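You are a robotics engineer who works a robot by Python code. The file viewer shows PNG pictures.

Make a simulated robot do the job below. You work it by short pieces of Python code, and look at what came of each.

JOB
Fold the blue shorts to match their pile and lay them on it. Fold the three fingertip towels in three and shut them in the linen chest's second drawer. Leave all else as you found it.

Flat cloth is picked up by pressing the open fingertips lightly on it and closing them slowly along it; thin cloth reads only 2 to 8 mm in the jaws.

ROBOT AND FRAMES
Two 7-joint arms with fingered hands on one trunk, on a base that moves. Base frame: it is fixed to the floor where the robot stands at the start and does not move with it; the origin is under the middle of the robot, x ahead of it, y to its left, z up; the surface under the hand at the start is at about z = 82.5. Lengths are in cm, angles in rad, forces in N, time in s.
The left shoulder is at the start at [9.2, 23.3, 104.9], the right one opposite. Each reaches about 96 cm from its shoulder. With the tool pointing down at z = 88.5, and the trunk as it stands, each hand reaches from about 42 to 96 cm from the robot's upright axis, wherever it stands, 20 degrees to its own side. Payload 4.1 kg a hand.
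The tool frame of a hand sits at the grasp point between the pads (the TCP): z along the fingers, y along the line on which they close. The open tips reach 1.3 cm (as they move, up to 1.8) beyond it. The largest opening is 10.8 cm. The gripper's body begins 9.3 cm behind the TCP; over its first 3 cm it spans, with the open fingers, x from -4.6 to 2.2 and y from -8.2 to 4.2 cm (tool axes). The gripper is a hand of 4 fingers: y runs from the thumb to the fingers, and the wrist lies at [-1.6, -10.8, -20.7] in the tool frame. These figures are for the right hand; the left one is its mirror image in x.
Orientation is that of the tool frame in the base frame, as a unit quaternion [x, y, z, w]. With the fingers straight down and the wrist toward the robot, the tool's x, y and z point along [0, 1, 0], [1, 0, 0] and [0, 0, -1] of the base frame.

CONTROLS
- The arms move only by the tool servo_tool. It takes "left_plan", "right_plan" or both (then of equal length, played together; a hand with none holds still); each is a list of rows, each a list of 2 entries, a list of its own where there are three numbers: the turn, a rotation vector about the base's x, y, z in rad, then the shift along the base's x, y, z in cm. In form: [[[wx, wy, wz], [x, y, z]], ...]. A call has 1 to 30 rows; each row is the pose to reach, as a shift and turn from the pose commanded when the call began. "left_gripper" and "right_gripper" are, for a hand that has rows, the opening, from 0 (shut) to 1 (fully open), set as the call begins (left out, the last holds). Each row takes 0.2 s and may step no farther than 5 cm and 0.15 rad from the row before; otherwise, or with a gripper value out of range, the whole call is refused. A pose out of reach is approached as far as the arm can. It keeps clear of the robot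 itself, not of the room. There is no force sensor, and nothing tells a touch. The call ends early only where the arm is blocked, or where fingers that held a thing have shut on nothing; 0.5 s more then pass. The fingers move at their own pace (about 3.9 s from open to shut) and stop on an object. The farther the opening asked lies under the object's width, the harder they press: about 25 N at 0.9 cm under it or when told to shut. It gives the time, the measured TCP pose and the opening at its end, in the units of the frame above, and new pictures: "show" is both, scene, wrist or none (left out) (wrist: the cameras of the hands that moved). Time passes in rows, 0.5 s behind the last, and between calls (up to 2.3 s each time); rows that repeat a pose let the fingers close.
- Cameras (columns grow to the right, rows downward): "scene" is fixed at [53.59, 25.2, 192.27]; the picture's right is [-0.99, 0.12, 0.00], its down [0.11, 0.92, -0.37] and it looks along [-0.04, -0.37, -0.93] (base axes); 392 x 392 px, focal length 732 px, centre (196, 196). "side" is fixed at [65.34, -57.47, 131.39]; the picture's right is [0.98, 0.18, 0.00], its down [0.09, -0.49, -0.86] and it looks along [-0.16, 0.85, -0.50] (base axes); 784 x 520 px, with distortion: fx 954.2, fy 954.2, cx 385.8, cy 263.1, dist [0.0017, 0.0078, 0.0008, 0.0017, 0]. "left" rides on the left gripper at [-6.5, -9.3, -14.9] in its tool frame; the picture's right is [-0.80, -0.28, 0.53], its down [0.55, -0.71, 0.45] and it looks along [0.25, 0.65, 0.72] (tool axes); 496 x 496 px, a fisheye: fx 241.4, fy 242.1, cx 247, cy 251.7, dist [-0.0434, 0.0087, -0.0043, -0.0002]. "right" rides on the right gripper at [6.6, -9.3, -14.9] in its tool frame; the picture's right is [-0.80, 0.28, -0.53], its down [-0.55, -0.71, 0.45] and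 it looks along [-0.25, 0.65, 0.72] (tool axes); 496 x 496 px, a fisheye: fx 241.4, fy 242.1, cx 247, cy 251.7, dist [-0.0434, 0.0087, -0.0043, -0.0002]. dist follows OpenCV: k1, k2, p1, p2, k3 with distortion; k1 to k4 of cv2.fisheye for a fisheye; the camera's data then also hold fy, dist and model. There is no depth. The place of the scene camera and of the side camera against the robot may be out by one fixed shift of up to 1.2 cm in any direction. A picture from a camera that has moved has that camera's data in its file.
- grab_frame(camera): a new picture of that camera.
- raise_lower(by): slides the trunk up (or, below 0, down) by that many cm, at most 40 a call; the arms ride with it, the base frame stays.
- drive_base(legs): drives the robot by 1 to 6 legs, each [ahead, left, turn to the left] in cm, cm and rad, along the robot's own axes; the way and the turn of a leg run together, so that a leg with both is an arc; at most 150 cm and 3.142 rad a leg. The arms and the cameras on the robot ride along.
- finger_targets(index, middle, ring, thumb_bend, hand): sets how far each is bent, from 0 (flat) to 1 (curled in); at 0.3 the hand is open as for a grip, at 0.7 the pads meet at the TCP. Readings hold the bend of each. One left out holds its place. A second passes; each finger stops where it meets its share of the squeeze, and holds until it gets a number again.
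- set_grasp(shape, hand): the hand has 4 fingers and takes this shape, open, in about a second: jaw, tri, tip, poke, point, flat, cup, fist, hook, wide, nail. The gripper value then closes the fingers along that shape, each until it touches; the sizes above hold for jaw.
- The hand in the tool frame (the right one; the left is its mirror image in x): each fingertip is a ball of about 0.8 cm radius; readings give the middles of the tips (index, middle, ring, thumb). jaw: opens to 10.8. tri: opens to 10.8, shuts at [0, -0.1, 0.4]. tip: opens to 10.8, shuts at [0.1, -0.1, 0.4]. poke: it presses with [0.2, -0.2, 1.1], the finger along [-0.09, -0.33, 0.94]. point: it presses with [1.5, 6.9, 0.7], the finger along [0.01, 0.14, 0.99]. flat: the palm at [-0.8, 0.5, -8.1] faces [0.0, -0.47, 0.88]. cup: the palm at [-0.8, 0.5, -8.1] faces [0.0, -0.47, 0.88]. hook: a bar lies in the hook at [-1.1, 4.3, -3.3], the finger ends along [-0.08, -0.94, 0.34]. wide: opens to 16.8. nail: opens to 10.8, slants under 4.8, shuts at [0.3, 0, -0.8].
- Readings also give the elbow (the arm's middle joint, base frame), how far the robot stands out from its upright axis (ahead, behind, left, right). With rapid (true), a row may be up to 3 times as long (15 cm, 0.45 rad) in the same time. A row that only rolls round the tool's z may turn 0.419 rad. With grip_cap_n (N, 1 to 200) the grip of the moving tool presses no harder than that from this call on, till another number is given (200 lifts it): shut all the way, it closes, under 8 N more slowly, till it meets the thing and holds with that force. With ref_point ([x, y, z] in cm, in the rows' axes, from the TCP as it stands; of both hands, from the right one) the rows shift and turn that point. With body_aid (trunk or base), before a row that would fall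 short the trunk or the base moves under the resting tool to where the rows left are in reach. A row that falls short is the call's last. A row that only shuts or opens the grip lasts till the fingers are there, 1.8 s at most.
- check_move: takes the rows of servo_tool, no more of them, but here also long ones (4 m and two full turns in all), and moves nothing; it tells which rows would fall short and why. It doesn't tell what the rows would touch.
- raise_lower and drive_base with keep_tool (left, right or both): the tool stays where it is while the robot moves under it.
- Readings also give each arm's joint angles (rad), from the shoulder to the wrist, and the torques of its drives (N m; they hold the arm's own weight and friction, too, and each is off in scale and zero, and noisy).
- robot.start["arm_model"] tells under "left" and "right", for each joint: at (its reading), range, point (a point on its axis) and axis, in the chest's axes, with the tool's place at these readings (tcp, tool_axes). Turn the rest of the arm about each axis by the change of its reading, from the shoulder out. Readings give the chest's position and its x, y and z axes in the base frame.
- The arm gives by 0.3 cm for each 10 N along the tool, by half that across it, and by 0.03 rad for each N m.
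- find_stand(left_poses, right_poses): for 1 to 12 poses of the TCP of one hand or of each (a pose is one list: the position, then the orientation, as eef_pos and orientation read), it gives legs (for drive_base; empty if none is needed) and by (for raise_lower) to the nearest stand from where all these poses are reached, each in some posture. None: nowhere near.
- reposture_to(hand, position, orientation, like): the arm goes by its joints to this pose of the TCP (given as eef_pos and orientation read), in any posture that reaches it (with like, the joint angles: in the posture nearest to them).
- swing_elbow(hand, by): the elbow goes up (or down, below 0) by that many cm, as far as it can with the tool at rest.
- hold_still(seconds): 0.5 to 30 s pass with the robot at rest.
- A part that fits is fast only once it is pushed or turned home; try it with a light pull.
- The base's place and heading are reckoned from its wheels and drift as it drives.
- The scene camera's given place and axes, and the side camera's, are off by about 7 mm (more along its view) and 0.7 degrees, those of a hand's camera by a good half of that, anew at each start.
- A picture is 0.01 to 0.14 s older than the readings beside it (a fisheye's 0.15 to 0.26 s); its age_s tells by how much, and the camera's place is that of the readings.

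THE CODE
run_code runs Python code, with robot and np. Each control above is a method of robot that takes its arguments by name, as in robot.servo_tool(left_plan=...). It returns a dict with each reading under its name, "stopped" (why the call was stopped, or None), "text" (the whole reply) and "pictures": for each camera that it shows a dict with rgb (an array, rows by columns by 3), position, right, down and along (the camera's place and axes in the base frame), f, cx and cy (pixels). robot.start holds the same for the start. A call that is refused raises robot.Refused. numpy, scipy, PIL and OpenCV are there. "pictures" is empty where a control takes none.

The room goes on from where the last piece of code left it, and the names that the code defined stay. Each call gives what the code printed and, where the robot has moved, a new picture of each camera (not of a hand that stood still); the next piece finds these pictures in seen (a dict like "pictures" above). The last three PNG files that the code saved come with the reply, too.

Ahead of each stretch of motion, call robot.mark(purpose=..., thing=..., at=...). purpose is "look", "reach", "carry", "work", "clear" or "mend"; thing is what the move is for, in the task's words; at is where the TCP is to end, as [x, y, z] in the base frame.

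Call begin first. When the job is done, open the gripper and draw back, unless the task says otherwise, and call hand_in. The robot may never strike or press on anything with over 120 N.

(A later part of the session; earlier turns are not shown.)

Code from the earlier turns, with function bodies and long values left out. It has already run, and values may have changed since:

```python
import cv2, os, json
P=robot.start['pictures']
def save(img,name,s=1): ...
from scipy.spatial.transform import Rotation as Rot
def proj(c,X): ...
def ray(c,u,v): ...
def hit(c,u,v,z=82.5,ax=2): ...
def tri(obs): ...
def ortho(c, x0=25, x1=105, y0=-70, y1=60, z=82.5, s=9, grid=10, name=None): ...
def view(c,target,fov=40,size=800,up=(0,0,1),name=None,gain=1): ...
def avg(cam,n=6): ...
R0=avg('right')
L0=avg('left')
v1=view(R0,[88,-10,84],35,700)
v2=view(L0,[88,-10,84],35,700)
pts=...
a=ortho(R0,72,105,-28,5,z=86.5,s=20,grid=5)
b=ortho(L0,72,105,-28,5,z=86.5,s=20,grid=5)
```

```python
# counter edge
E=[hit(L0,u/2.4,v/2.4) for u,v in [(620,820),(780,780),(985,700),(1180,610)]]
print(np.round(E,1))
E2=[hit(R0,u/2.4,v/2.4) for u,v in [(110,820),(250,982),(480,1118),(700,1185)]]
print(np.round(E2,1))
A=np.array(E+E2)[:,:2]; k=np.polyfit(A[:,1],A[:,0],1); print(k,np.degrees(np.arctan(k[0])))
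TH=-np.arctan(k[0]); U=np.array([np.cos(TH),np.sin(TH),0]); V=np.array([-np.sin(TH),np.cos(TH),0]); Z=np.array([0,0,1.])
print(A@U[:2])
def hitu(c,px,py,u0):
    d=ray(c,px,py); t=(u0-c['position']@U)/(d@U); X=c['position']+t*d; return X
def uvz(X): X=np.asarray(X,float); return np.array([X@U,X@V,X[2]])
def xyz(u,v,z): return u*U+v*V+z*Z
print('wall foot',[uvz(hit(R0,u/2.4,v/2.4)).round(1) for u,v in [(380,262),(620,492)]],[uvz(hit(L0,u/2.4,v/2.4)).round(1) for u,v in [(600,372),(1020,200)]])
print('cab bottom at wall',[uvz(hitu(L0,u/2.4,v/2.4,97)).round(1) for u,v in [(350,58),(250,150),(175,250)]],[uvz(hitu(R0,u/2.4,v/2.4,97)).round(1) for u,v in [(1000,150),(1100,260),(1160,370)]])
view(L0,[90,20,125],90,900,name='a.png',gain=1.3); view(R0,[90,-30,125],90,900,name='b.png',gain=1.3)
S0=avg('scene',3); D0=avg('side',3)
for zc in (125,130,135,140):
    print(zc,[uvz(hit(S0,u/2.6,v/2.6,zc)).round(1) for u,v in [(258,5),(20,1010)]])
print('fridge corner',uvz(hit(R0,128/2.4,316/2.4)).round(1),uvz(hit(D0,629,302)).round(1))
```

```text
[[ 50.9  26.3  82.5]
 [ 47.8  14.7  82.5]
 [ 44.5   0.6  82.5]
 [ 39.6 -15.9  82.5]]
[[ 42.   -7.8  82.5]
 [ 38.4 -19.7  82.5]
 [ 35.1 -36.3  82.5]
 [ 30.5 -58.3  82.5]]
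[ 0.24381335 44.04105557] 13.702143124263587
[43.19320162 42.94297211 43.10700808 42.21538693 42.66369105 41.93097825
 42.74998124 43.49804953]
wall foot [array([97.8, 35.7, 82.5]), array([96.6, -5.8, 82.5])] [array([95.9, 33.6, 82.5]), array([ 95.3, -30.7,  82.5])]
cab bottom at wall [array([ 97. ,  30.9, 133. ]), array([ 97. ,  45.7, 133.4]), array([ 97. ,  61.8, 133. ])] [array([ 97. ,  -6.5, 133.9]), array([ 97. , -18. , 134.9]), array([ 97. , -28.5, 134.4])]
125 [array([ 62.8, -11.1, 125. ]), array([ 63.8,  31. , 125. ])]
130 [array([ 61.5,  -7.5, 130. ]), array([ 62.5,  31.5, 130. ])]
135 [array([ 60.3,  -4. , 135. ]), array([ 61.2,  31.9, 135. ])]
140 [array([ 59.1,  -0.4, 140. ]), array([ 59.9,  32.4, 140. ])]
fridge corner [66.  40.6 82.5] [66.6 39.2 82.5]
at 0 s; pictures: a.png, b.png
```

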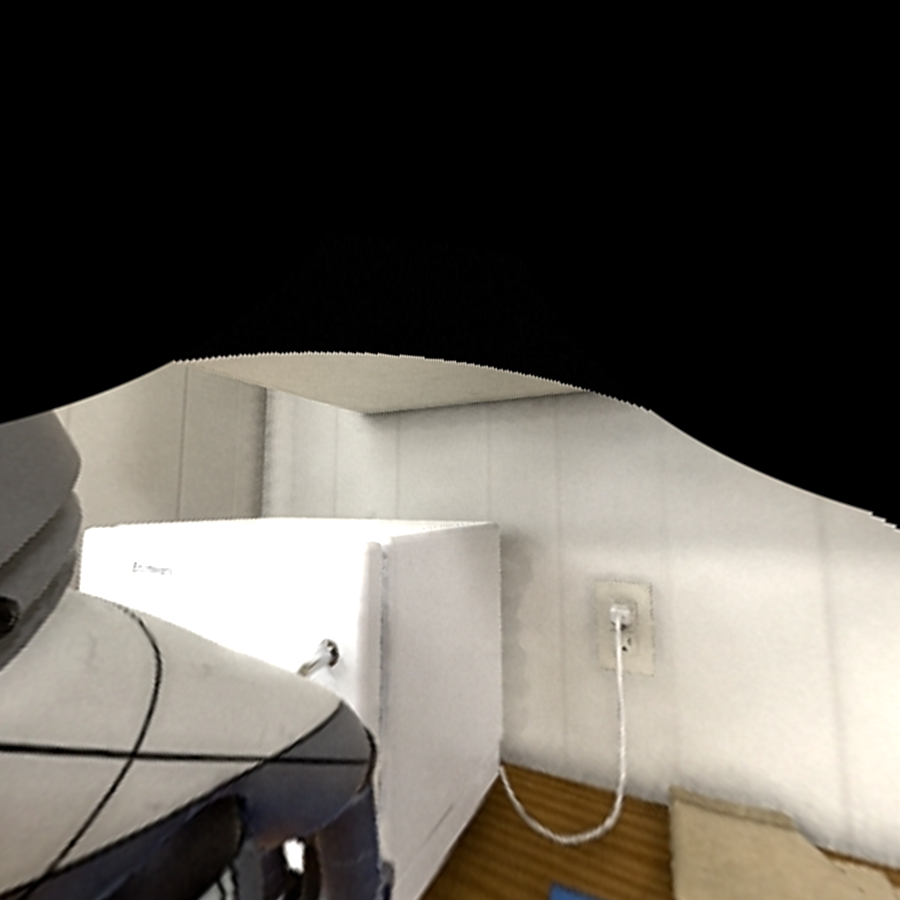

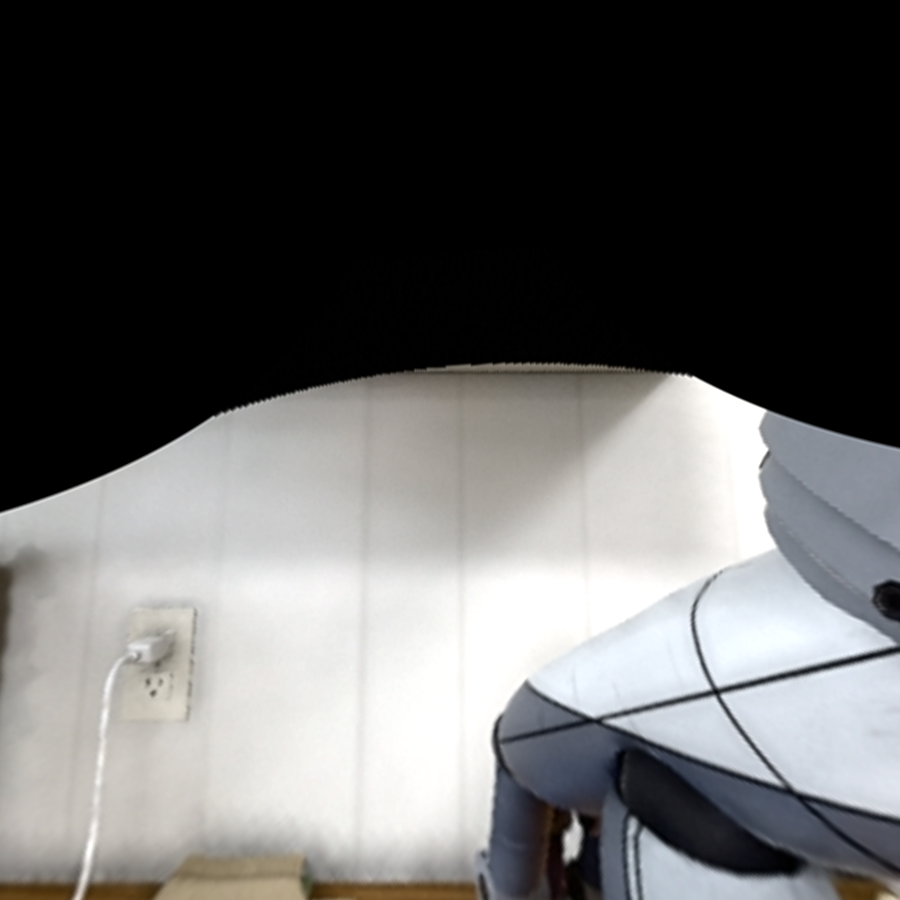

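```python
R_DOWN=Rot.from_matrix(np.array([[0,1,0],[1,0,0],[0,0,-1.]]).T)
def ori(yaw=0,pitch=0,roll=0):
    # yaw about base z (deg); pitch>0: fingers point ahead (thumb lower); roll>0 about the hand's ahead axis
    return Rot.from_euler('z',yaw,degrees=True)*Rot.from_euler('x',roll,degrees=True)*Rot.from_euler('y',-pitch,degrees=True)*R_DOWN
last=robot.start
CMD={h:[np.array(last[h+'_eef_pos'],float),Rot.from_quat(last[h+'_orientation'])] for h in('left','right')}
from scipy.interpolate import PchipInterpolator
from scipy.spatial.transform import Slerp
def path(h,wps,N=400):
    ps=[CMD[h][0]]+[np.array(w[0],float) for w in wps]; rs=[CMD[h][1]]
    for w in wps: rs.append(w[1] if len(w)>1 and w[1] is not None else rs[-1])
    return ps,rs
def plan(left=None,right=None,step=3.5,rstep=0.11,n=None,ease=True):
    W={h:w for h,w in(('left',left),('right',right)) if w}
    D={h:path(h,w) for h,w in W.items()}
    same=len(set(len(w) for w in W.values()))==1
    seg={h:np.array([max(np.linalg.norm(ps[i+1]-ps[i])/step,(rs[i+1]*rs[i].inv()).magnitude()/rstep,0.05) for i in range(len(ps)-1)]) for h,(ps,rs) in D.items()}
    if same:
        m=np.max(list(seg.values()),0); seg={h:m for h in seg}
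    tot=max(s.sum() for s in seg.values())
    k=n or max(1,int(np.ceil(tot*(1.15 if ease else 1))))
    while True:
        s=np.arange(1,k+1)/k
        if ease and k>3: s=0.65*s+0.35*(3*s**2-2*s**3)
        out={};ok=True
        for h,(ps,rs) in D.items():
            t=np.r_[0,np.cumsum(seg[h])]; t/=t[-1]
            p=PchipInterpolator(t,np.array(ps))(s); r=Slerp(t,Rot.concatenate(rs))(np.clip(s,0,1))
            pp=np.vstack([ps[0],p]); rr=Rot.concatenate([rs[0],r])
            if np.linalg.norm(np.diff(pp,axis=0),axis=1).max()>4.9 or (rr[1:]*rr[:-1].inv()).magnitude().max()>0.147: ok=False
            out[h]=(p,r)
        if ok: return out
        k+=1
def rows(h,p,r): return [[(r[i]*CMD[h][1].inv()).as_rotvec().tolist(),(p[i]-CMD[h][0]).tolist()] for i in range(len(p))]
def tips(res,h):
    return np.array(res[h+'_eef_pos'])+Rot.from_quat(res[h+'_orientation']).apply(np.array(res[h+'_fingertips']))
def rep(res,hs=('left','right')):
    if res.get('stopped'): print('STOPPED',res['stopped'])
    for h in hs:
        e=np.array(res[h+'_eef_pos'])-CMD[h][0]; a=(Rot.from_quat(res[h+'_orientation'])*CMD[h][1].inv()).as_rotvec()
        print(h,'pos',res[h+'_eef_pos'],'err',e.round(2),a.round(3),'w',res[h+'_grip_width'],'bend',res[h+'_bend'],'elbow',res[h+'_elbow'])
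        print('   tips',tips(res,h).round(2).tolist(),'tq',res[h+'_joint torques'],'q',res[h+'_joint angles'])
def play(pl,lg=None,rg=None,show=None,quiet=False,**kw):
    global last
    n=len(next(iter(pl.values()))[0]); nch=int(np.ceil(n/30)); cuts=np.linspace(0,n,nch+1).round().astype(int)
    for a,b in zip(cuts[:-1],cuts[1:]):
        args=dict(kw)
        for h,(p,r) in pl.items():
            args[h+'_plan']=rows(h,p[a:b],r[a:b])
            g={'left':lg,'right':rg}[h]
            if g is not None and a==0: args[h+'_gripper']=float(g)
        if show and b==n: args['show']=show
        last=robot.servo_tool(**args)
        for h,(p,r) in pl.items(): CMD[h]=[p[b-1].copy(),r[b-1]]
        if last['stopped']:
            print(last['text']); break
    if not quiet: rep(last,pl.keys())
    return last
def go(left=None,right=None,lg=None,rg=None,step=3.5,rstep=0.11,n=None,ease=True,**kw):
    return play(plan(left,right,step,rstep,n,ease),lg,rg,**kw)
def chk(left=None,right=None):
    args={}
    W={h:w for h,w in(('left',left),('right',right)) if w}
    for h,w in W.items():
        ps,rs=path(h,w); args[h+'_plan']=rows(h,ps[1:],rs[1:])
    r=robot.check_move(**args); print(r['text']); return r
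def resync(hs=('left','right')):
    for h in hs: CMD[h]=[np.array(last[h+'_eef_pos'],float),Rot.from_quat(last[h+'_orientation'])]
print(ori(0,45).apply([0,0,1]),ori(0,45).apply([0,1,0]))
for p in (30,45):
    chk(left=[([42,11,90],ori(-7,p)),([45.7,11,83.3],ori(-7,p)),([62,9,97],ori(-7,10)),([81,6.5,85.5],ori(-10,-15))],
    right=[([50,-14,90],ori(-7,5)),([49.5,-13.5,84],ori(-7,5)),([60,-15,92],ori(-7,0)),([71,-16.3,85.5],ori(-7,-15))])
```

```text
[ 0.70710678  0.         -0.70710678] [0.70710678 0.         0.70710678]
left hand would fall short: row 1, 2, 3 (row 1: joint 4, 6 at its end (1 is at the shoulder); short by 7.8 cm and 0.279 rad; another posture of the arm reaches the last pose; with body_aid the robot looks for a place from which the rows are in reach)
left fingertips at the last pose, as now bent (base frame): [[86.4, 4.6, 83.6], [86.9, 6.5, 83.6], [87.3, 8.2, 84.0], [75.1, 8.3, 86.9]]
right fingertips at the last pose, as now bent (base frame): [[76.7, -16.1, 83.6], [76.6, -18.0, 83.6], [76.5, -19.8, 84.0], [64.9, -16.2, 87.0]]
left hand would fall short: row 1, 2, 3 (row 1: joint 4, 6 at its end (1 is at the shoulder); short by 9.6 cm and 0.489 rad; another posture of the arm reaches the last pose; with body_aid the robot looks for a place from which the rows are in reach)
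left fingertips at the last pose, as now bent (base frame): [[86.4, 4.6, 83.6], [86.9, 6.5, 83.6], [87.3, 8.2, 84.0], [75.1, 8.3, 86.9]]
right fingertips at the last pose, as now bent (base frame): [[76.7, -16.1, 83.6], [76.6, -18.0, 83.6], [76.5, -19.8, 84.0], [64.9, -16.2, 87.0]]
at 0 s; pictures: scene, side
```

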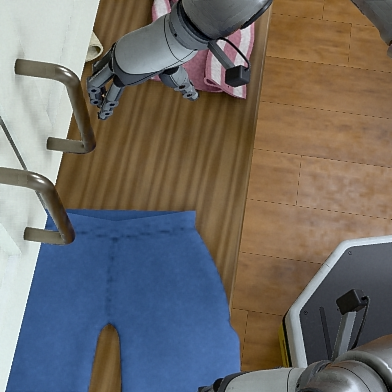

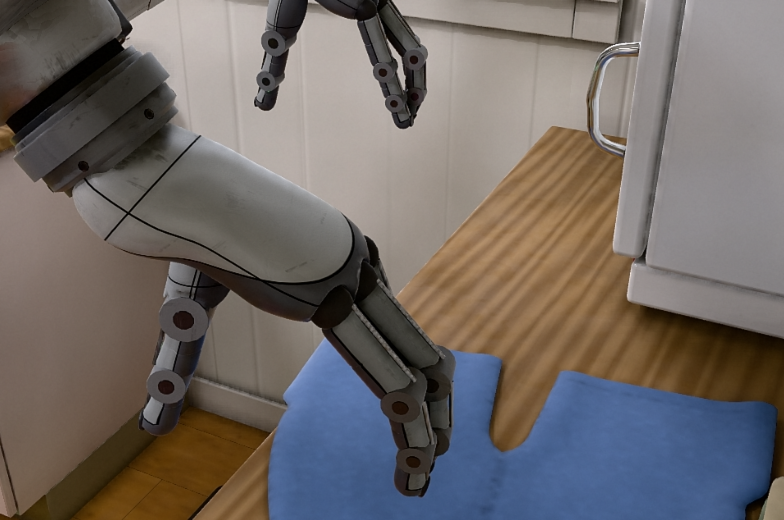

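```python
AM=robot.start['arm_model']
def fk(h,q,full=False):
    m=AM[h]; Rm=np.eye(3); t=np.zeros(3); pts=[];axs=[]
    for i in range(7):
        a=np.array(m['axis'][i]); a=a/np.linalg.norm(a); p=np.array(m['point'][i])
        pts.append(Rm@p+t); axs.append(Rm@a)
        Ri=Rot.from_rotvec(a*(q[i]-m['at'][i])).as_matrix()
        t=Rm@(p-Ri@p)+t; Rm=Rm@Ri
    P_=Rm@np.array(m['tcp'])+t; R_=Rm@np.array(m['tool_axes']).T
    return (P_,R_,np.array(pts),np.array(axs)) if full else (P_,R_)
def chest_now(res=None):
    res=res or last
    return np.array(res['chest position'],float),np.array(res['chest axes'],float).T
def chest_at(x,y,z,hd): return np.array([x,y,z],float),Rot.from_euler('z',hd,degrees=True).as_matrix()
def ik(h,p,r,q0,ch,it=60,k=0.03):
    c,Rc=ch; pt=Rc.T@(np.array(p,float)-c); Rt=Rc.T@r.as_matrix(); q=np.array(q0,float)
    rg=np.array(AM[h]['range']); mid=rg.mean(1); half=(rg[:,1]-rg[:,0])/2
    for i in range(it):
        P_,R_,pts,axs=fk(h,q,True)
        e=np.r_[(pt-P_)/30,Rot.from_matrix(Rt@R_.T).as_rotvec()]
        J=np.vstack([np.cross(axs,P_-pts).T/30,axs.T])
        Jp=J.T@np.linalg.inv(J@J.T+1e-3*np.eye(6))
        g=-((q-mid)/half)**5*k*10
        dq=Jp@e+(np.eye(7)-np.linalg.pinv(J)@J)@g*(i<it-8)
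        dq*=min(1,0.3/max(1e-9,abs(dq).max())); q=np.clip(q+dq,rg[:,0]+.03,rg[:,1]-.03)
    P_,R_,pts,axs=fk(h,q,True)
    err=np.linalg.norm(pt-P_)+30*Rot.from_matrix(Rt@R_.T).magnitude()
    marg=np.minimum(q-rg[:,0],rg[:,1]-q)
    return q,err,marg,(pts@Rc.T+c)
def track(h,wps,ch,q0=None,verbose=True):
    q=np.array(q0 if q0 is not None else last[h+'_joint angles']); out=[]
    for p,r in wps:
        q,err,marg,pts=ik(h,p,r,q,ch,40)
        out.append((err,marg.min()))
        if verbose: print('  ',np.round(p,0),'err %.1f'%err,'marg %.2f j%d'%(marg.min(),marg.argmin()+1),'q',q.round(2),'elb',pts[3].round(0))
    return out
wl=[([45.7,11,83.3],ori(-7,45)),([62,9,97],ori(-7,10)),([81,6.5,85.5],ori(-10,-15)),([95,-7,86],ori(-14,10))]
for ch in [(0.4,0,102.7,0),(0.4,0,117,0),(0.4,0,127,0),(-10,2,102.7,-13.7),(-10,2,112,-13.7),(-5,1,112,-13.7)]:
    print(ch); track('left',wl,chest_at(*ch))
```

```text
(0.4, 0, 102.7, 0)
   [46. 11. 83.] err 5.3 marg 0.03 j4 q [ 2.22 -0.27 -2.52  2.48 -2.44  1.95  0.42] elb [ 35.  -3. 116.]
   [62  9 97] err 22.0 marg 0.03 j3 q [ 2.8   0.32 -2.54  1.96 -2.28  0.05 -0.62] elb [ 23.  11. 140.]
   [81.  6. 86.] err 34.1 marg 0.03 j3 q [ 2.11  0.14 -2.54  0.8  -2.83 -0.88  0.09] elb [ 42.  11. 120.]
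   [95 -7 86] err 40.2 marg 0.03 j5 q [ 1.91 -0.02 -2.49  0.36 -2.83 -0.62  0.27] elb [ 44.   7. 111.]
(0.4, 0, 117, 0)
   [46. 11. 83.] err 12.9 marg 0.03 j3 q [ 1.77 -0.33 -2.54  2.26 -2.52  1.98  0.3 ] elb [ 39.  -1. 116.]
   [62  9 97] err 0.0 marg 0.54 j4 q [ 1.79  0.93 -1.74  1.97 -2.24  1.03 -1.53] elb [ 41.  40. 132.]
   [81.  6. 86.] err 0.0 marg 0.09 j7 q [ 1.44  0.36 -1.46  0.48 -1.53  1.01 -2.91] elb [ 47.  24. 114.]
   [95 -7 86] err 26.8 marg 0.03 j3 q [ 1.5   0.   -2.54  0.06  0.03  0.53 -2.97] elb [ 45.  12. 111.]
(0.4, 0, 127, 0)
   [46. 11. 83.] err 16.0 marg 0.03 j3 q [ 1.47 -0.18 -2.54  2.04 -2.8   1.98  0.  ] elb [ 42.   7. 118.]
   [62  9 97] err 0.0 marg 0.38 j5 q [ 1.57  0.85 -1.71  1.94 -2.49  1.06 -1.44] elb [ 44.  40. 134.]
   [81.  6. 86.] err 6.9 marg 0.03 j7 q [ 1.32  0.13 -1.59  0.06 -1.29  0.89 -2.97] elb [ 45.  17. 117.]
   [95 -7 86] err 87.2 marg 0.03 j3 q [ 1.71  0.03 -2.54  0.57  1.28  0.59 -2.97] elb [ 46.  11. 128.]
(-10, 2, 102.7, -13.7)
   [46. 11. 83.] err 3.8 marg 0.03 j3 q [ 2.05  0.36 -2.54  2.48 -2.76  1.95 -0.06] elb [ 37.  10. 121.]
   [62  9 97] err 43.6 marg 0.03 j3 q [ 2.76  0.45 -2.54  1.97 -2.52  0.02 -0.44] elb [ 17.  12. 141.]
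   [81.  6. 86.] err 36.0 marg 0.03 j3 q [ 1.83  0.39 -2.54  0.37 -2.83 -1.11  0.07] elb [ 40.  13. 113.]
   [95 -7 86] err 52.6 marg 0.03 j5 q [ 1.83  0.26 -2.38  0.37 -2.83 -0.63  0.29] elb [ 39.   8. 112.]
(-10, 2, 112, -13.7)
   [46. 11. 83.] err 6.8 marg 0.03 j3 q [ 1.8   0.25 -2.54  2.36 -2.8   1.98 -0.02] elb [ 39.   8. 119.]
   [62  9 97] err 0.0 marg 0.72 j4 q [ 1.76  1.19 -1.71  1.79 -2.08  0.97 -1.8 ] elb [ 35.  41. 127.]
   [81.  6. 86.] err 16.2 marg 0.03 j3 q [ 1.49  0.41 -2.54  0.06 -0.12  1.08 -2.97] elb [ 42.  18. 109.]
   [95 -7 86] err 102.0 marg 0.03 j3 q [ 1.62  0.35 -2.54  0.09  1.32  1.26 -2.88] elb [ 41.  14. 114.]
(-5, 1, 112, -13.7)
   [46. 11. 83.] err 15.8 marg 0.03 j3 q [ 1.78 -0.06 -2.54  2.42 -2.52  1.98  0.35] elb [ 39.  -2. 115.]
   [62  9 97] err 0.0 marg 0.54 j4 q [ 1.78  1.26 -1.7   1.97 -2.13  1.05 -1.7 ] elb [ 39.  42. 128.]
   [81.  6. 86.] err 0.0 marg 0.11 j7 q [ 1.42  0.67 -1.43  0.56 -1.51  1.08 -2.89] elb [ 47.  25. 112.]
   [95 -7 86] err 20.2 marg 0.03 j3 q [ 1.58  0.34 -2.54  0.36 -0.07  0.44 -2.97] elb [ 46.  13. 112.]
at 0 s; pictures: none, as the robot has not moved
```

```python
r=chk(left=[([68,9,98],ori(-7,0)),([81,7.3,89],ori(-7,0)),([81,7.3,84],ori(-7,0)),([64,9.5,97],ori(-7,10)),([52,11,92],ori(-7,15)),([46,11.8,86],ori(-7,15))],
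    right=[([63,-19,96],ori(-7,0)),([71,-16,89],ori(-7,0)),([71,-16,84],ori(-7,0)),([61,-15,92],ori(-7,10)),([54,-14,89],ori(-7,15)),([50,-13.5,86],ori(-7,15))])
r=chk(left=[([68,9,98],ori(-7,0)),([81,7.3,89],ori(-7,0)),([81,7.3,84],ori(-7,0)),([64,9.5,97],ori(-7,0)),([52,11,92],ori(-7,0)),([46,11.8,86],ori(-7,0))])
for ch in [(0.4,0,102.7,0),(0.4,0,110,0),(-6,0,102.7,0)]:
  print(ch);track('left',[([68,9,98],ori(-7,0)),([81,7.3,84],ori(-7,0)),([64,9.5,97],ori(-7,10)),([52,11,92],ori(-7,15)),([46,11.8,86],ori(-7,15))],chest_at(*ch))
```

```text
left hand would fall short: row 6 (row 6: joint 4 at its end (1 is at the shoulder); short by 2.0 cm and 0.0 rad; the last pose is in reach with the trunk moved by -10.0 cm; with body_aid the robot looks for a place from which the rows are in reach)
left fingertips at the last pose, as now bent (base frame): [[51.7, 10.2, 87.3], [52.0, 12.1, 87.3], [52.2, 13.9, 87.7], [40.2, 13.2, 84.3]]
right fingertips at the last pose, as now bent (base frame): [[55.9, -13.3, 87.3], [55.8, -15.2, 87.3], [55.5, -17.0, 87.7], [44.0, -13.4, 84.3]]
every row is in reach
left fingertips at the last pose, as now bent (base frame): [[51.8, 10.2, 85.7], [52.2, 12.1, 85.7], [52.4, 13.8, 86.1], [39.9, 13.3, 85.9]]
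(0.4, 0, 102.7, 0)
   [68  9 98] err 0.0 marg 0.78 j7 q [ 1.82  0.95 -1.45  1.53 -1.69  1.18 -2.23] elb [ 40.  40. 119.]
   [81.  7. 84.] err 0.0 marg 0.54 j7 q [ 1.63  0.65 -1.56  1.   -1.69  0.91 -2.47] elb [ 46.  32. 110.]
   [64. 10. 97.] err 0.0 marg 0.67 j4 q [ 1.89  1.05 -1.53  1.84 -1.91  1.1  -1.91] elb [ 38.  43. 122.]
   [52 11 92] err 0.0 marg 0.17 j4 q [ 1.85  1.13 -1.49  2.34 -2.16  1.3  -1.49] elb [ 36.  46. 121.]
   [46. 12. 86.] err 5.2 marg 0.03 j4 q [ 1.81  1.04 -1.59  2.48 -2.33  1.45 -1.21] elb [ 39.  44. 119.]
(0.4, 0, 110, 0)
   [68  9 98] err 0.0 marg 0.88 j7 q [ 1.73  0.93 -1.49  1.59 -1.81  1.1  -2.13] elb [ 42.  41. 124.]
   [81.  7. 84.] err 0.0 marg 0.59 j7 q [ 1.55  0.6  -1.61  0.97 -1.74  0.81 -2.42] elb [ 47.  31. 114.]
   [64. 10. 97.] err 0.0 marg 0.62 j4 q [ 1.79  1.01 -1.57  1.89 -2.07  1.07 -1.78] elb [ 40.  43. 126.]
   [52 11 92] err 0.0 marg 0.14 j4 q [ 1.69  1.05 -1.53  2.38 -2.38  1.36 -1.38] elb [ 39.  45. 123.]
   [46. 12. 86.] err 4.7 marg 0.03 j4 q [ 1.66  0.93 -1.7   2.48 -2.57  1.52 -1.12] elb [ 42.  42. 121.]
(-6, 0, 102.7, 0)
   [68  9 98] err 0.0 marg 0.60 j7 q [ 1.79  0.85 -1.45  1.26 -1.66  1.14 -2.4 ] elb [ 36.  37. 118.]
   [81.  7. 84.] err 0.0 marg 0.19 j7 q [ 1.58  0.45 -1.45  0.53 -1.59  0.92 -2.81] elb [ 41.  26. 107.]
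   [64. 10. 97.] err 0.0 marg 0.90 j4 q [ 1.86  0.98 -1.56  1.61 -1.86  1.02 -2.07] elb [ 33.  41. 121.]
   [52 11 92] err 0.0 marg 0.37 j4 q [ 1.8   1.11 -1.51  2.15 -2.17  1.19 -1.63] elb [ 31.  46. 119.]
   [46. 12. 86.] err 0.0 marg 0.14 j4 q [ 1.68  1.09 -1.5   2.37 -2.34  1.33 -1.44] elb [ 32.  46. 116.]
at 0 s; pictures: scene, side
```

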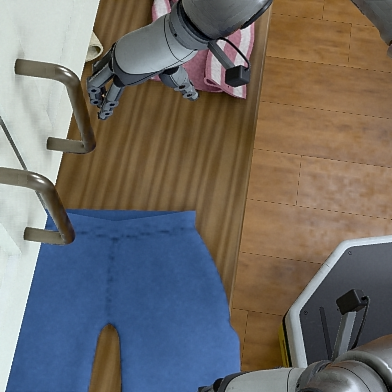

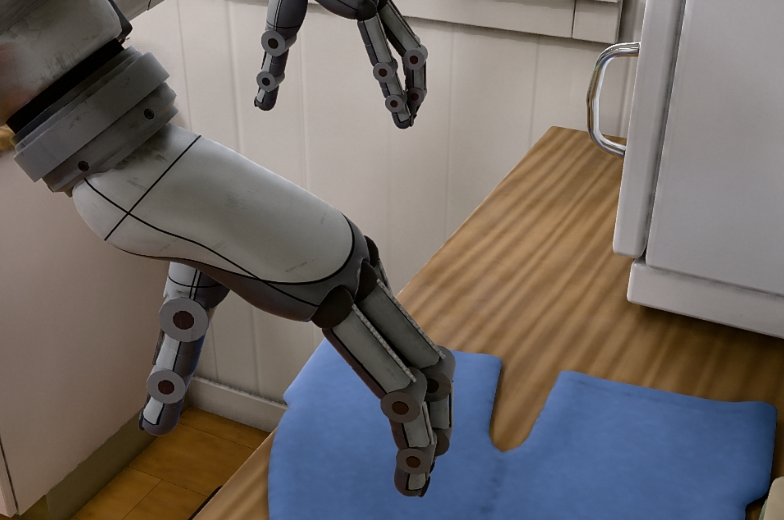

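```python
robot.mark(purpose='reach',thing='blue shorts',at=[81.3,7.3,84.3])
res=go(left=[([70,10,99],ori(-5,0)),([81,7.3,88.5],ori(-7,0))],right=[([65,-19,98],ori(-5,0)),([71,-16.2,88.5],ori(-7,0))],lg=0.42,rg=0.42,step=3)
print(res['text'])
```

```text
left pos [80.93, 7.29, 88.56] err [-0.07 -0.01  0.06] [ 0.003 -0.    -0.005] w 4.65 bend [0.53, 0.53, 0.53, 0.52] elbow [46.2, 33.3, 105.6]
   tips [[83.76, 6.05, 88.16], [84.1, 7.84, 88.14], [84.33, 9.51, 88.56], [77.89, 8.0, 88.27]] tq [23.21, 9.29, 9.17, 0.31, 0.71, -0.42, 0.1] q [1.478, 0.632, -1.03, 1.037, -2.028, 1.22, -2.559]
right pos [70.89, -16.2, 88.54] err [-0.11  0.    0.04] [-0.003  0.003  0.001] w 4.44 bend [0.53, 0.53, 0.53, 0.54] elbow [41.7, -43.7, 102.9]
   tips [[73.99, -15.75, 88.19], [73.73, -17.53, 88.08], [73.62, -19.24, 88.52], [67.75, -16.12, 88.21]] tq [23.98, 9.78, 9.14, 2.58, 0.13, -0.48, 0.13] q [1.295, 0.881, -0.857, 1.574, -2.18, 1.529, -2.176]
t: 4.3
left_eef_pos: [80.93, 7.29, 88.56]
left_orientation: [0.751, 0.661, 0.001, -0.001]
left_grip_width: 4.65
left_shape: jaw
left_bend: [0.53, 0.53, 0.53, 0.52]
left_fingertips: [[-0.87, 2.96, 0.4], [0.95, 3.07, 0.42], [2.63, 3.09, 0.01], [0.32, -3.11, 0.29]]
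left_joint angles: [1.478, 0.632, -1.03, 1.037, -2.028, 1.22, -2.559]
left_joint torques: [23.21, 9.29, 9.17, 0.31, 0.71, -0.42, 0.1]
left_elbow: [46.2, 33.3, 105.6]
right_eef_pos: [70.89, -16.2, 88.54]
right_orientation: [0.749, 0.663, -0.002, 0.0]
right_grip_width: 4.44
right_shape: jaw
right_bend: [0.53, 0.53, 0.53, 0.54]
right_fingertips: [[0.82, 3.02, 0.34], [-0.97, 2.98, 0.46], [-2.69, 3.08, 0.02], [-0.3, -3.13, 0.34]]
right_joint angles: [1.295, 0.881, -0.857, 1.574, -2.18, 1.529, -2.176]
right_joint torques: [23.98, 9.78, 9.14, 2.58, 0.13, -0.48, 0.13]
right_elbow: [41.7, -43.7, 102.9]
left joints allow a turn about the tool's z of: [0.175, -1.222]
right joints allow a turn about the tool's z of: [2.094, -0.698]
trunk travel left (down, up): [-53.4, 40.6]
robot x, y, heading: [-0.29, -0.02, 0.005]
stands out: [88.0, 29.0, 41.0, 52.0]
chest position: [0.54, -0.04, 102.45]
chest axes: [[1.0, 0.0, -0.0052], [0.0, 1.0, 0.0004], [0.0052, -0.0004, 1.0]]
at 4 s; pictures: scene, right, left, side
```

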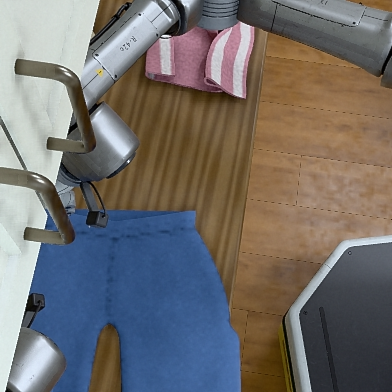

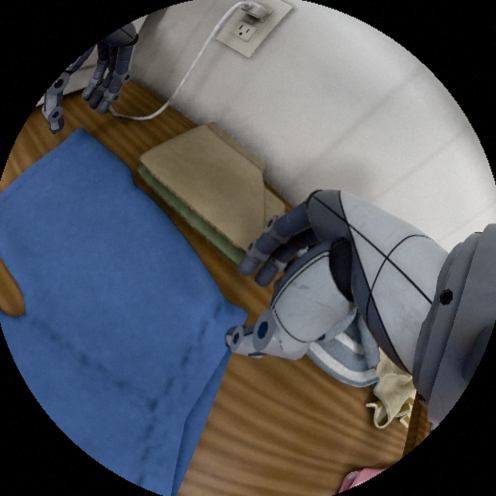

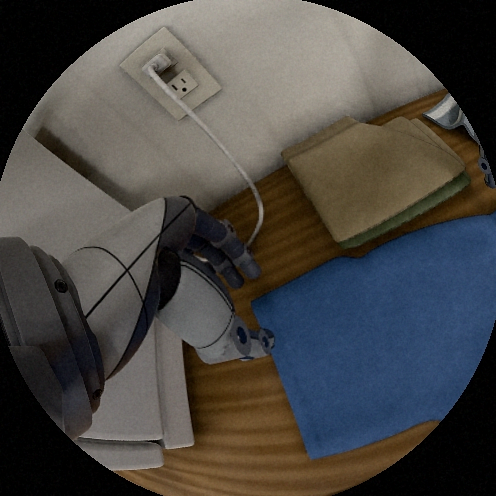

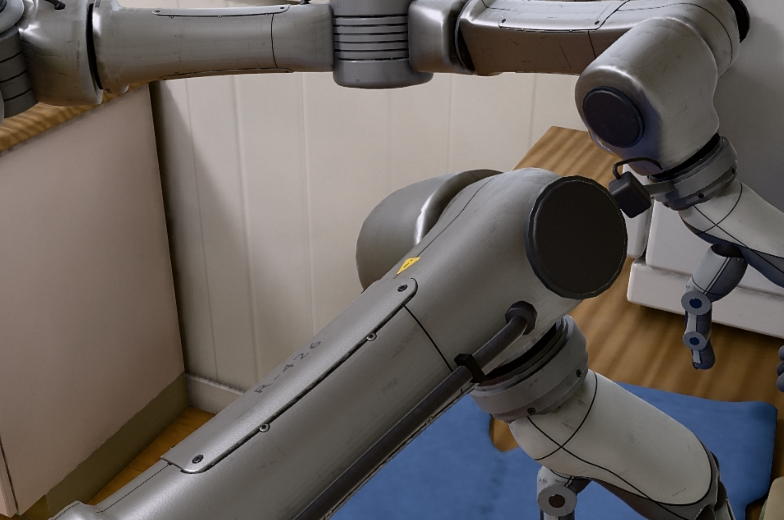

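```python
R1=avg('right');L1=avg('left')
a=ortho(R1,62,102,-26,16,z=83,s=16,grid=5); b=ortho(L1,62,102,-26,16,z=83,s=16,grid=5)
save(np.hstack([a,b]),'a.png')
a=ortho(R0,62,102,-26,16,z=83,s=16,grid=5); b=ortho(L0,62,102,-26,16,z=83,s=16,grid=5)
save(np.hstack([a,b]),'b.png')
va=view(R1,[88,-10,84],70,700);vb=view(L1,[88,-10,84],70,700)
save(np.hstack([va['rgb'],vb['rgb']]),'c.png')
```

```text
at 4 s; pictures: a.png, b.png, c.png
```

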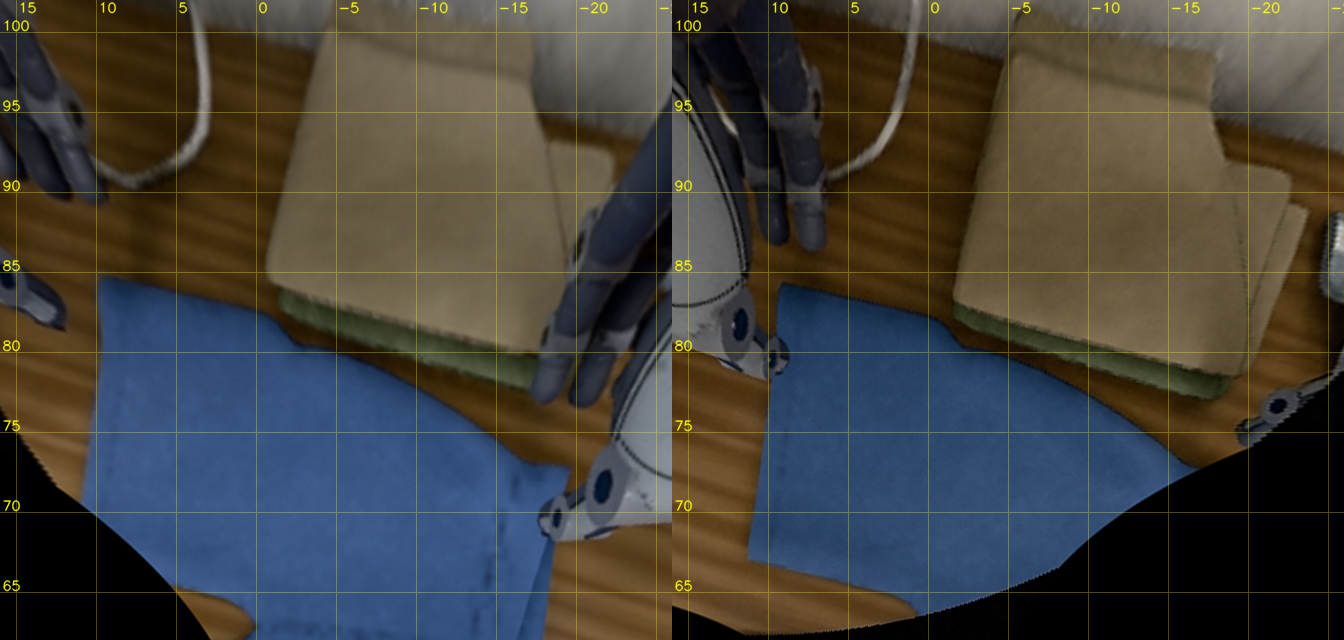

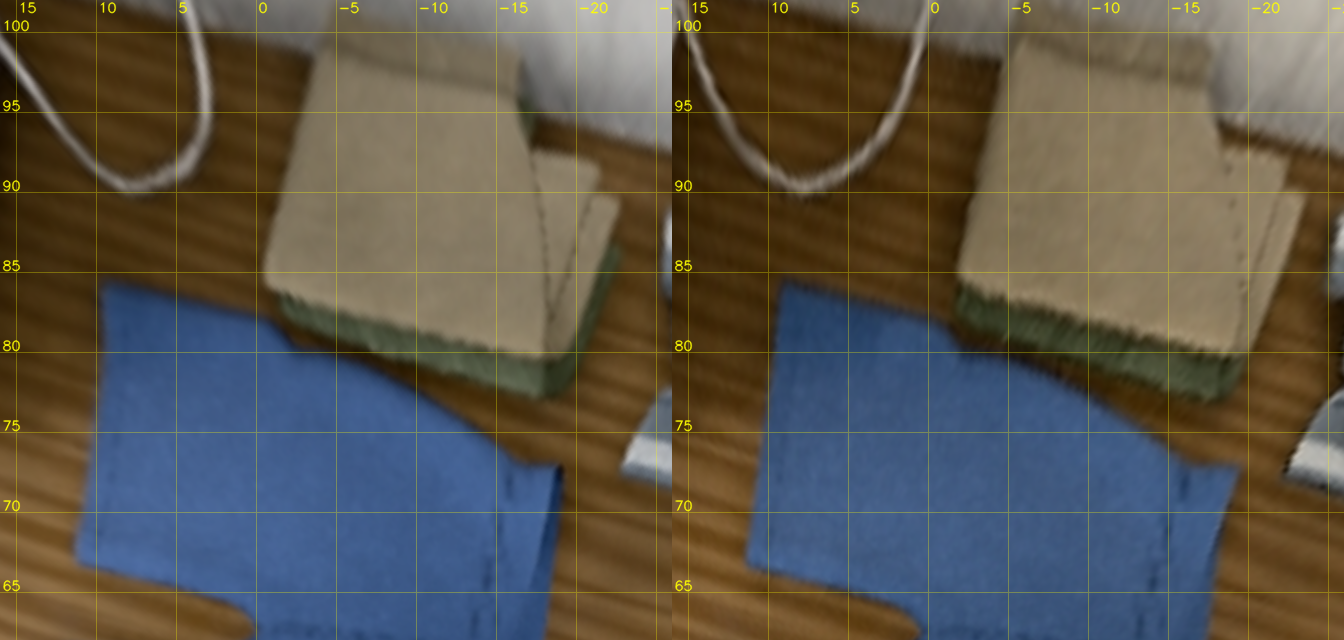

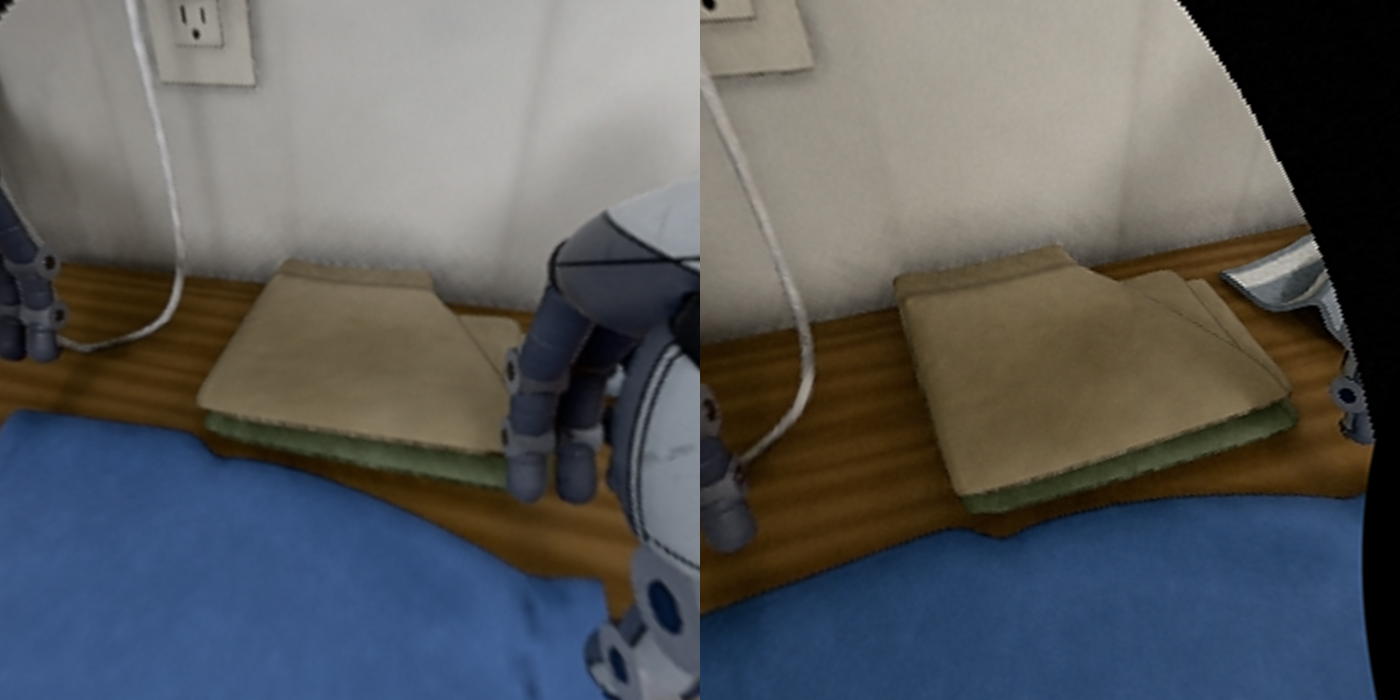

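```python
res=go(left=[([81.75,6.6,83.75],ori(-7,-1))],right=[([71.1,-16.0,83.75],ori(-7,-1))],step=1.5)
```

```text
left pos [81.66, 6.62, 83.88] err [-0.09  0.02  0.13] [ 0.003 -0.008 -0.005] w 4.65 bend [0.53, 0.53, 0.53, 0.52] elbow [46.5, 32.2, 103.3]
   tips [[84.48, 5.38, 83.45], [84.82, 7.17, 83.43], [85.06, 8.84, 83.85], [78.61, 7.33, 83.62]] tq [22.17, 8.35, 8.54, 0.17, 0.61, -0.49, 0.18] q [1.435, 0.585, -1.056, 0.984, -2.049, 1.157, -2.562]
right pos [71.02, -15.96, 83.96] err [-0.08  0.04  0.21] [-0.004 -0.006  0.001] w 4.44 bend [0.53, 0.53, 0.53, 0.54] elbow [41.6, -43.7, 100.7]
   tips [[74.11, -15.51, 83.58], [73.85, -17.29, 83.47], [73.75, -19.0, 83.92], [67.87, -15.88, 83.66]] tq [21.81, 8.84, 8.28, 2.66, 0.2, -0.36, 0.12] q [1.241, 0.862, -0.894, 1.573, -2.22, 1.473, -2.152]
at 6 s; pictures: scene, right, left, side
```

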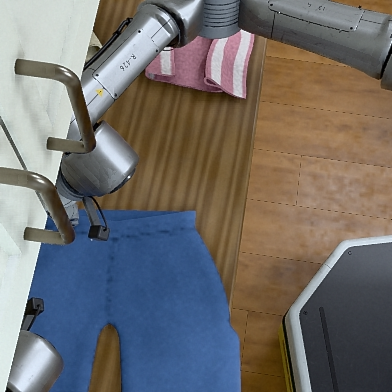

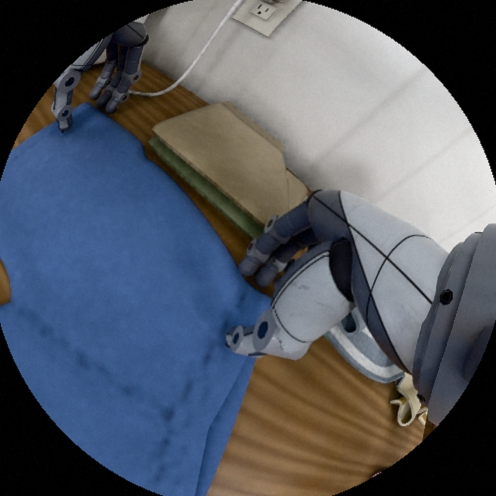

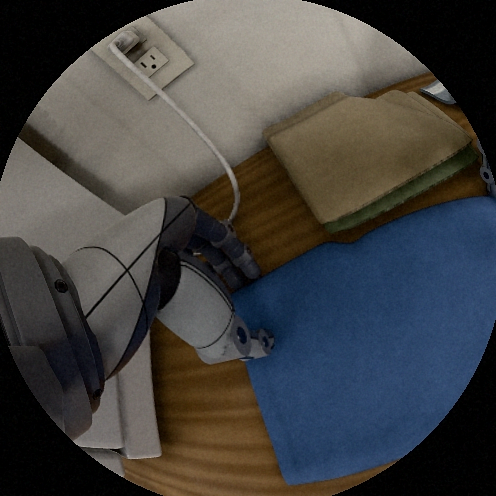

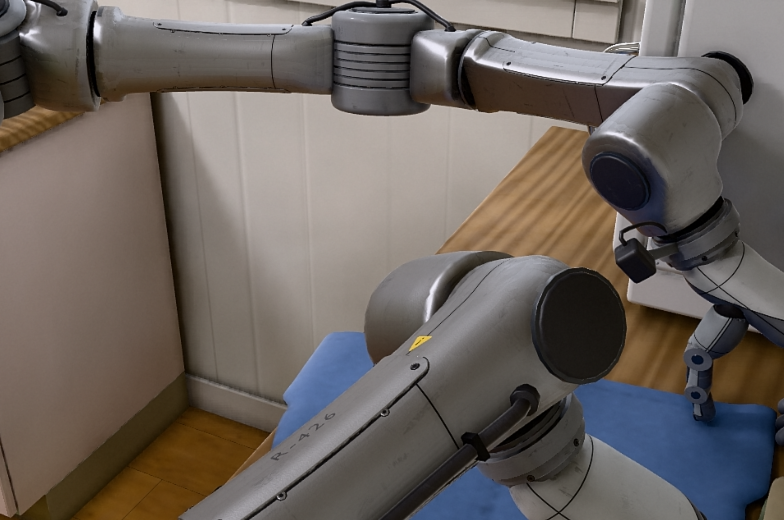

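```python
def hold_plan(hs,n,dz=0,k=1):
    out={}
    for h in hs:
        p=np.array([CMD[h][0]+np.array([0,0,dz*min(1,(i+1)/k)]) for i in range(n)]); out[h]=(p,Rot.concatenate([CMD[h][1]]*n))
    return out
res=play(hold_plan(['left','right'],9,-0.2),lg=0,rg=0)
def look(target,cams=('right','left'),fov=40,size=650,name='a.png',gain=1.25):
    ims=[]
    T=target if isinstance(target,dict) else {c:target for c in cams}
    for k,t in T.items():
        c=avg(k.rstrip('0123456789'),3); ims.append(view(c,t,fov if k[:4] not in('side','scen') else fov/2,size,gain=gain,up=(0,0,1) if k[:5]!='scene' else (1,0,0))['rgb'])
    if len(ims)==4: im=np.vstack([np.hstack(ims[:2]),np.hstack(ims[2:])])
    else: im=np.hstack(ims)
    save(im,name)
look({'left':CMD['left'][0],'right':CMD['right'][0],'right2':CMD['left'][0],'side':CMD['left'][0]})
```

```text
left pos [81.56, 6.55, 83.88] err [-0.19 -0.05  0.33] [ 0.001 -0.006 -0.005] w 0.0 bend [0.71, 0.71, 0.71, 0.67] elbow [46.6, 32.1, 103.2]
   tips [[81.64, 5.75, 83.49], [81.86, 7.52, 83.54], [81.87, 9.18, 83.73], [80.3, 6.72, 83.55]] tq [19.94, 8.8, 7.2, -0.25, -0.2, -0.35, 0.05] q [1.433, 0.583, -1.056, 0.981, -2.049, 1.157, -2.564]
right pos [70.96, -15.88, 83.95] err [-0.14  0.12  0.4 ] [0.    0.001 0.002] w 0.35 bend [0.71, 0.71, 0.72, 0.61] elbow [41.6, -43.6, 100.6]
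   tips [[71.34, -14.99, 83.52], [70.83, -16.85, 83.48], [70.6, -18.6, 83.79], [68.75, -15.71, 83.64]] tq [19.29, 8.02, 6.94, 2.88, 0.56, -0.13, 0.05] q [1.241, 0.859, -0.892, 1.564, -2.213, 1.471, -2.157]
at 8 s; pictures: scene, right, left, side, a.png
```

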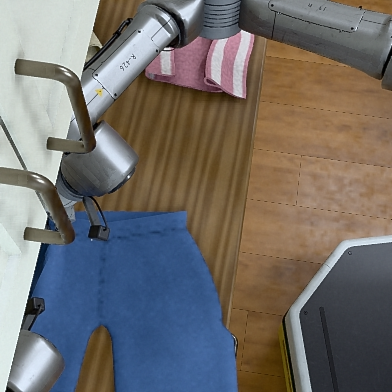

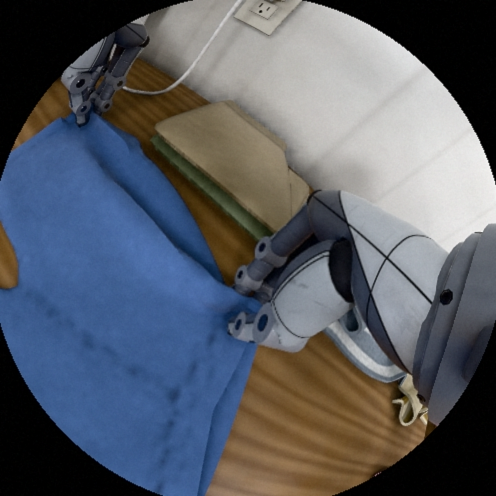

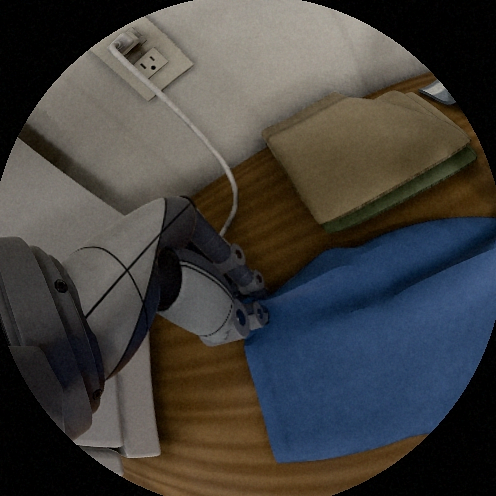

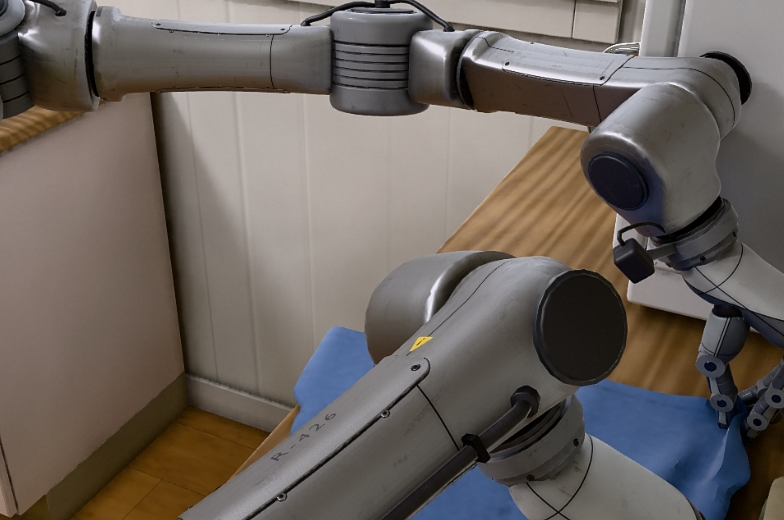

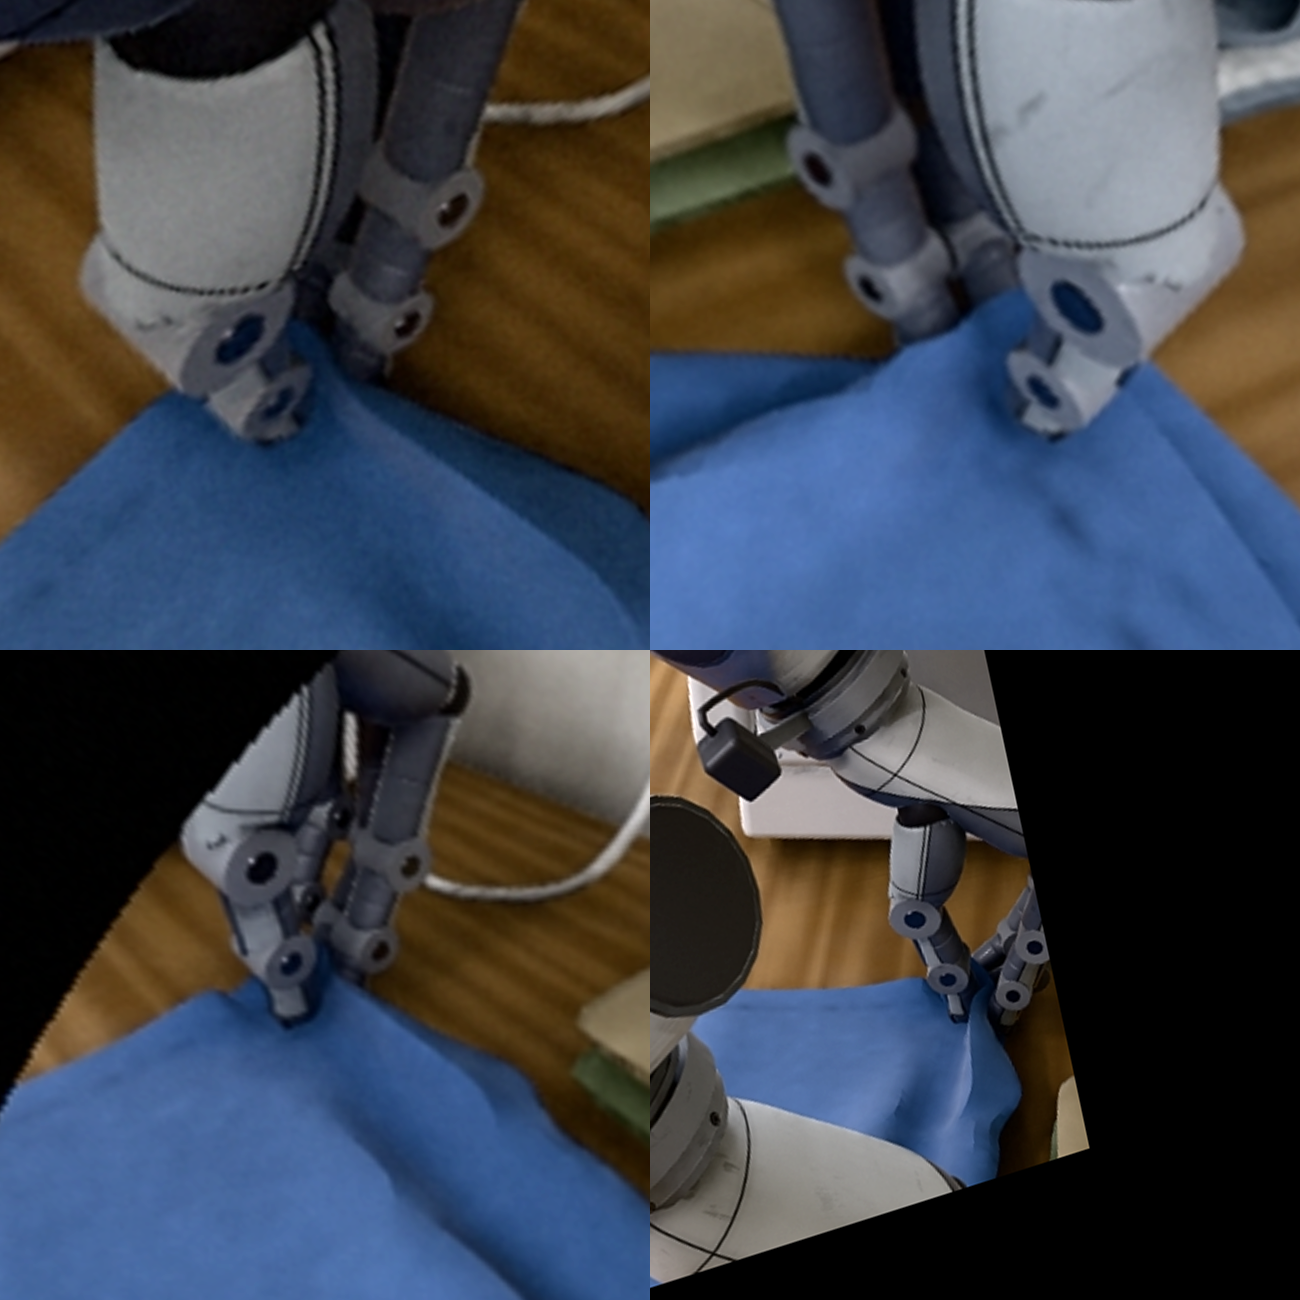

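```python
robot.mark(purpose='work',thing='blue shorts',at=[47.5,11.2,86])
res=go(left=[([80,6.8,88.5],ori(-7,0)),([74,7.6,94.5],ori(-7,2)),([65,8.8,97.5],ori(-7,5))],
       right=[([70.2,-15.9,86.8],ori(-7,0)),([67,-15.5,90],ori(-7,4)),([62,-14.9,91.6],ori(-7,10))],step=2.2)
look({'left':[65,0,90],'right':[65,5,90]},fov=75)
```

```text
left pos [64.89, 8.79, 97.62] err [-0.11 -0.01  0.12] [-0.002 -0.008 -0.003] w 0.0 bend [0.7, 0.71, 0.72, 0.69] elbow [41.7, 42.9, 110.6]
   tips [[65.01, 7.79, 97.28], [65.09, 9.53, 97.27], [65.26, 11.47, 97.66], [63.9, 8.79, 97.28]] tq [18.84, 7.12, 9.9, -1.55, -0.06, -0.26, 0.04] q [1.515, 0.93, -0.956, 1.751, -2.007, 1.475, -2.152]
right pos [61.9, -14.86, 91.71] err [-0.1   0.04  0.11] [ 0.004  0.006 -0.001] w 0.0 bend [0.71, 0.7, 0.72, 0.66] elbow [39.7, -46.7, 104.5]
   tips [[62.18, -13.94, 91.29], [62.24, -15.58, 91.24], [61.56, -17.58, 91.54], [60.52, -14.64, 91.1]] tq [20.69, 8.18, 8.37, 0.78, -0.27, -0.28, 0.08] q [1.292, 0.981, -0.826, 2.009, -2.255, 1.677, -1.897]
at 12 s; pictures: scene, right, left, side, a.png
```

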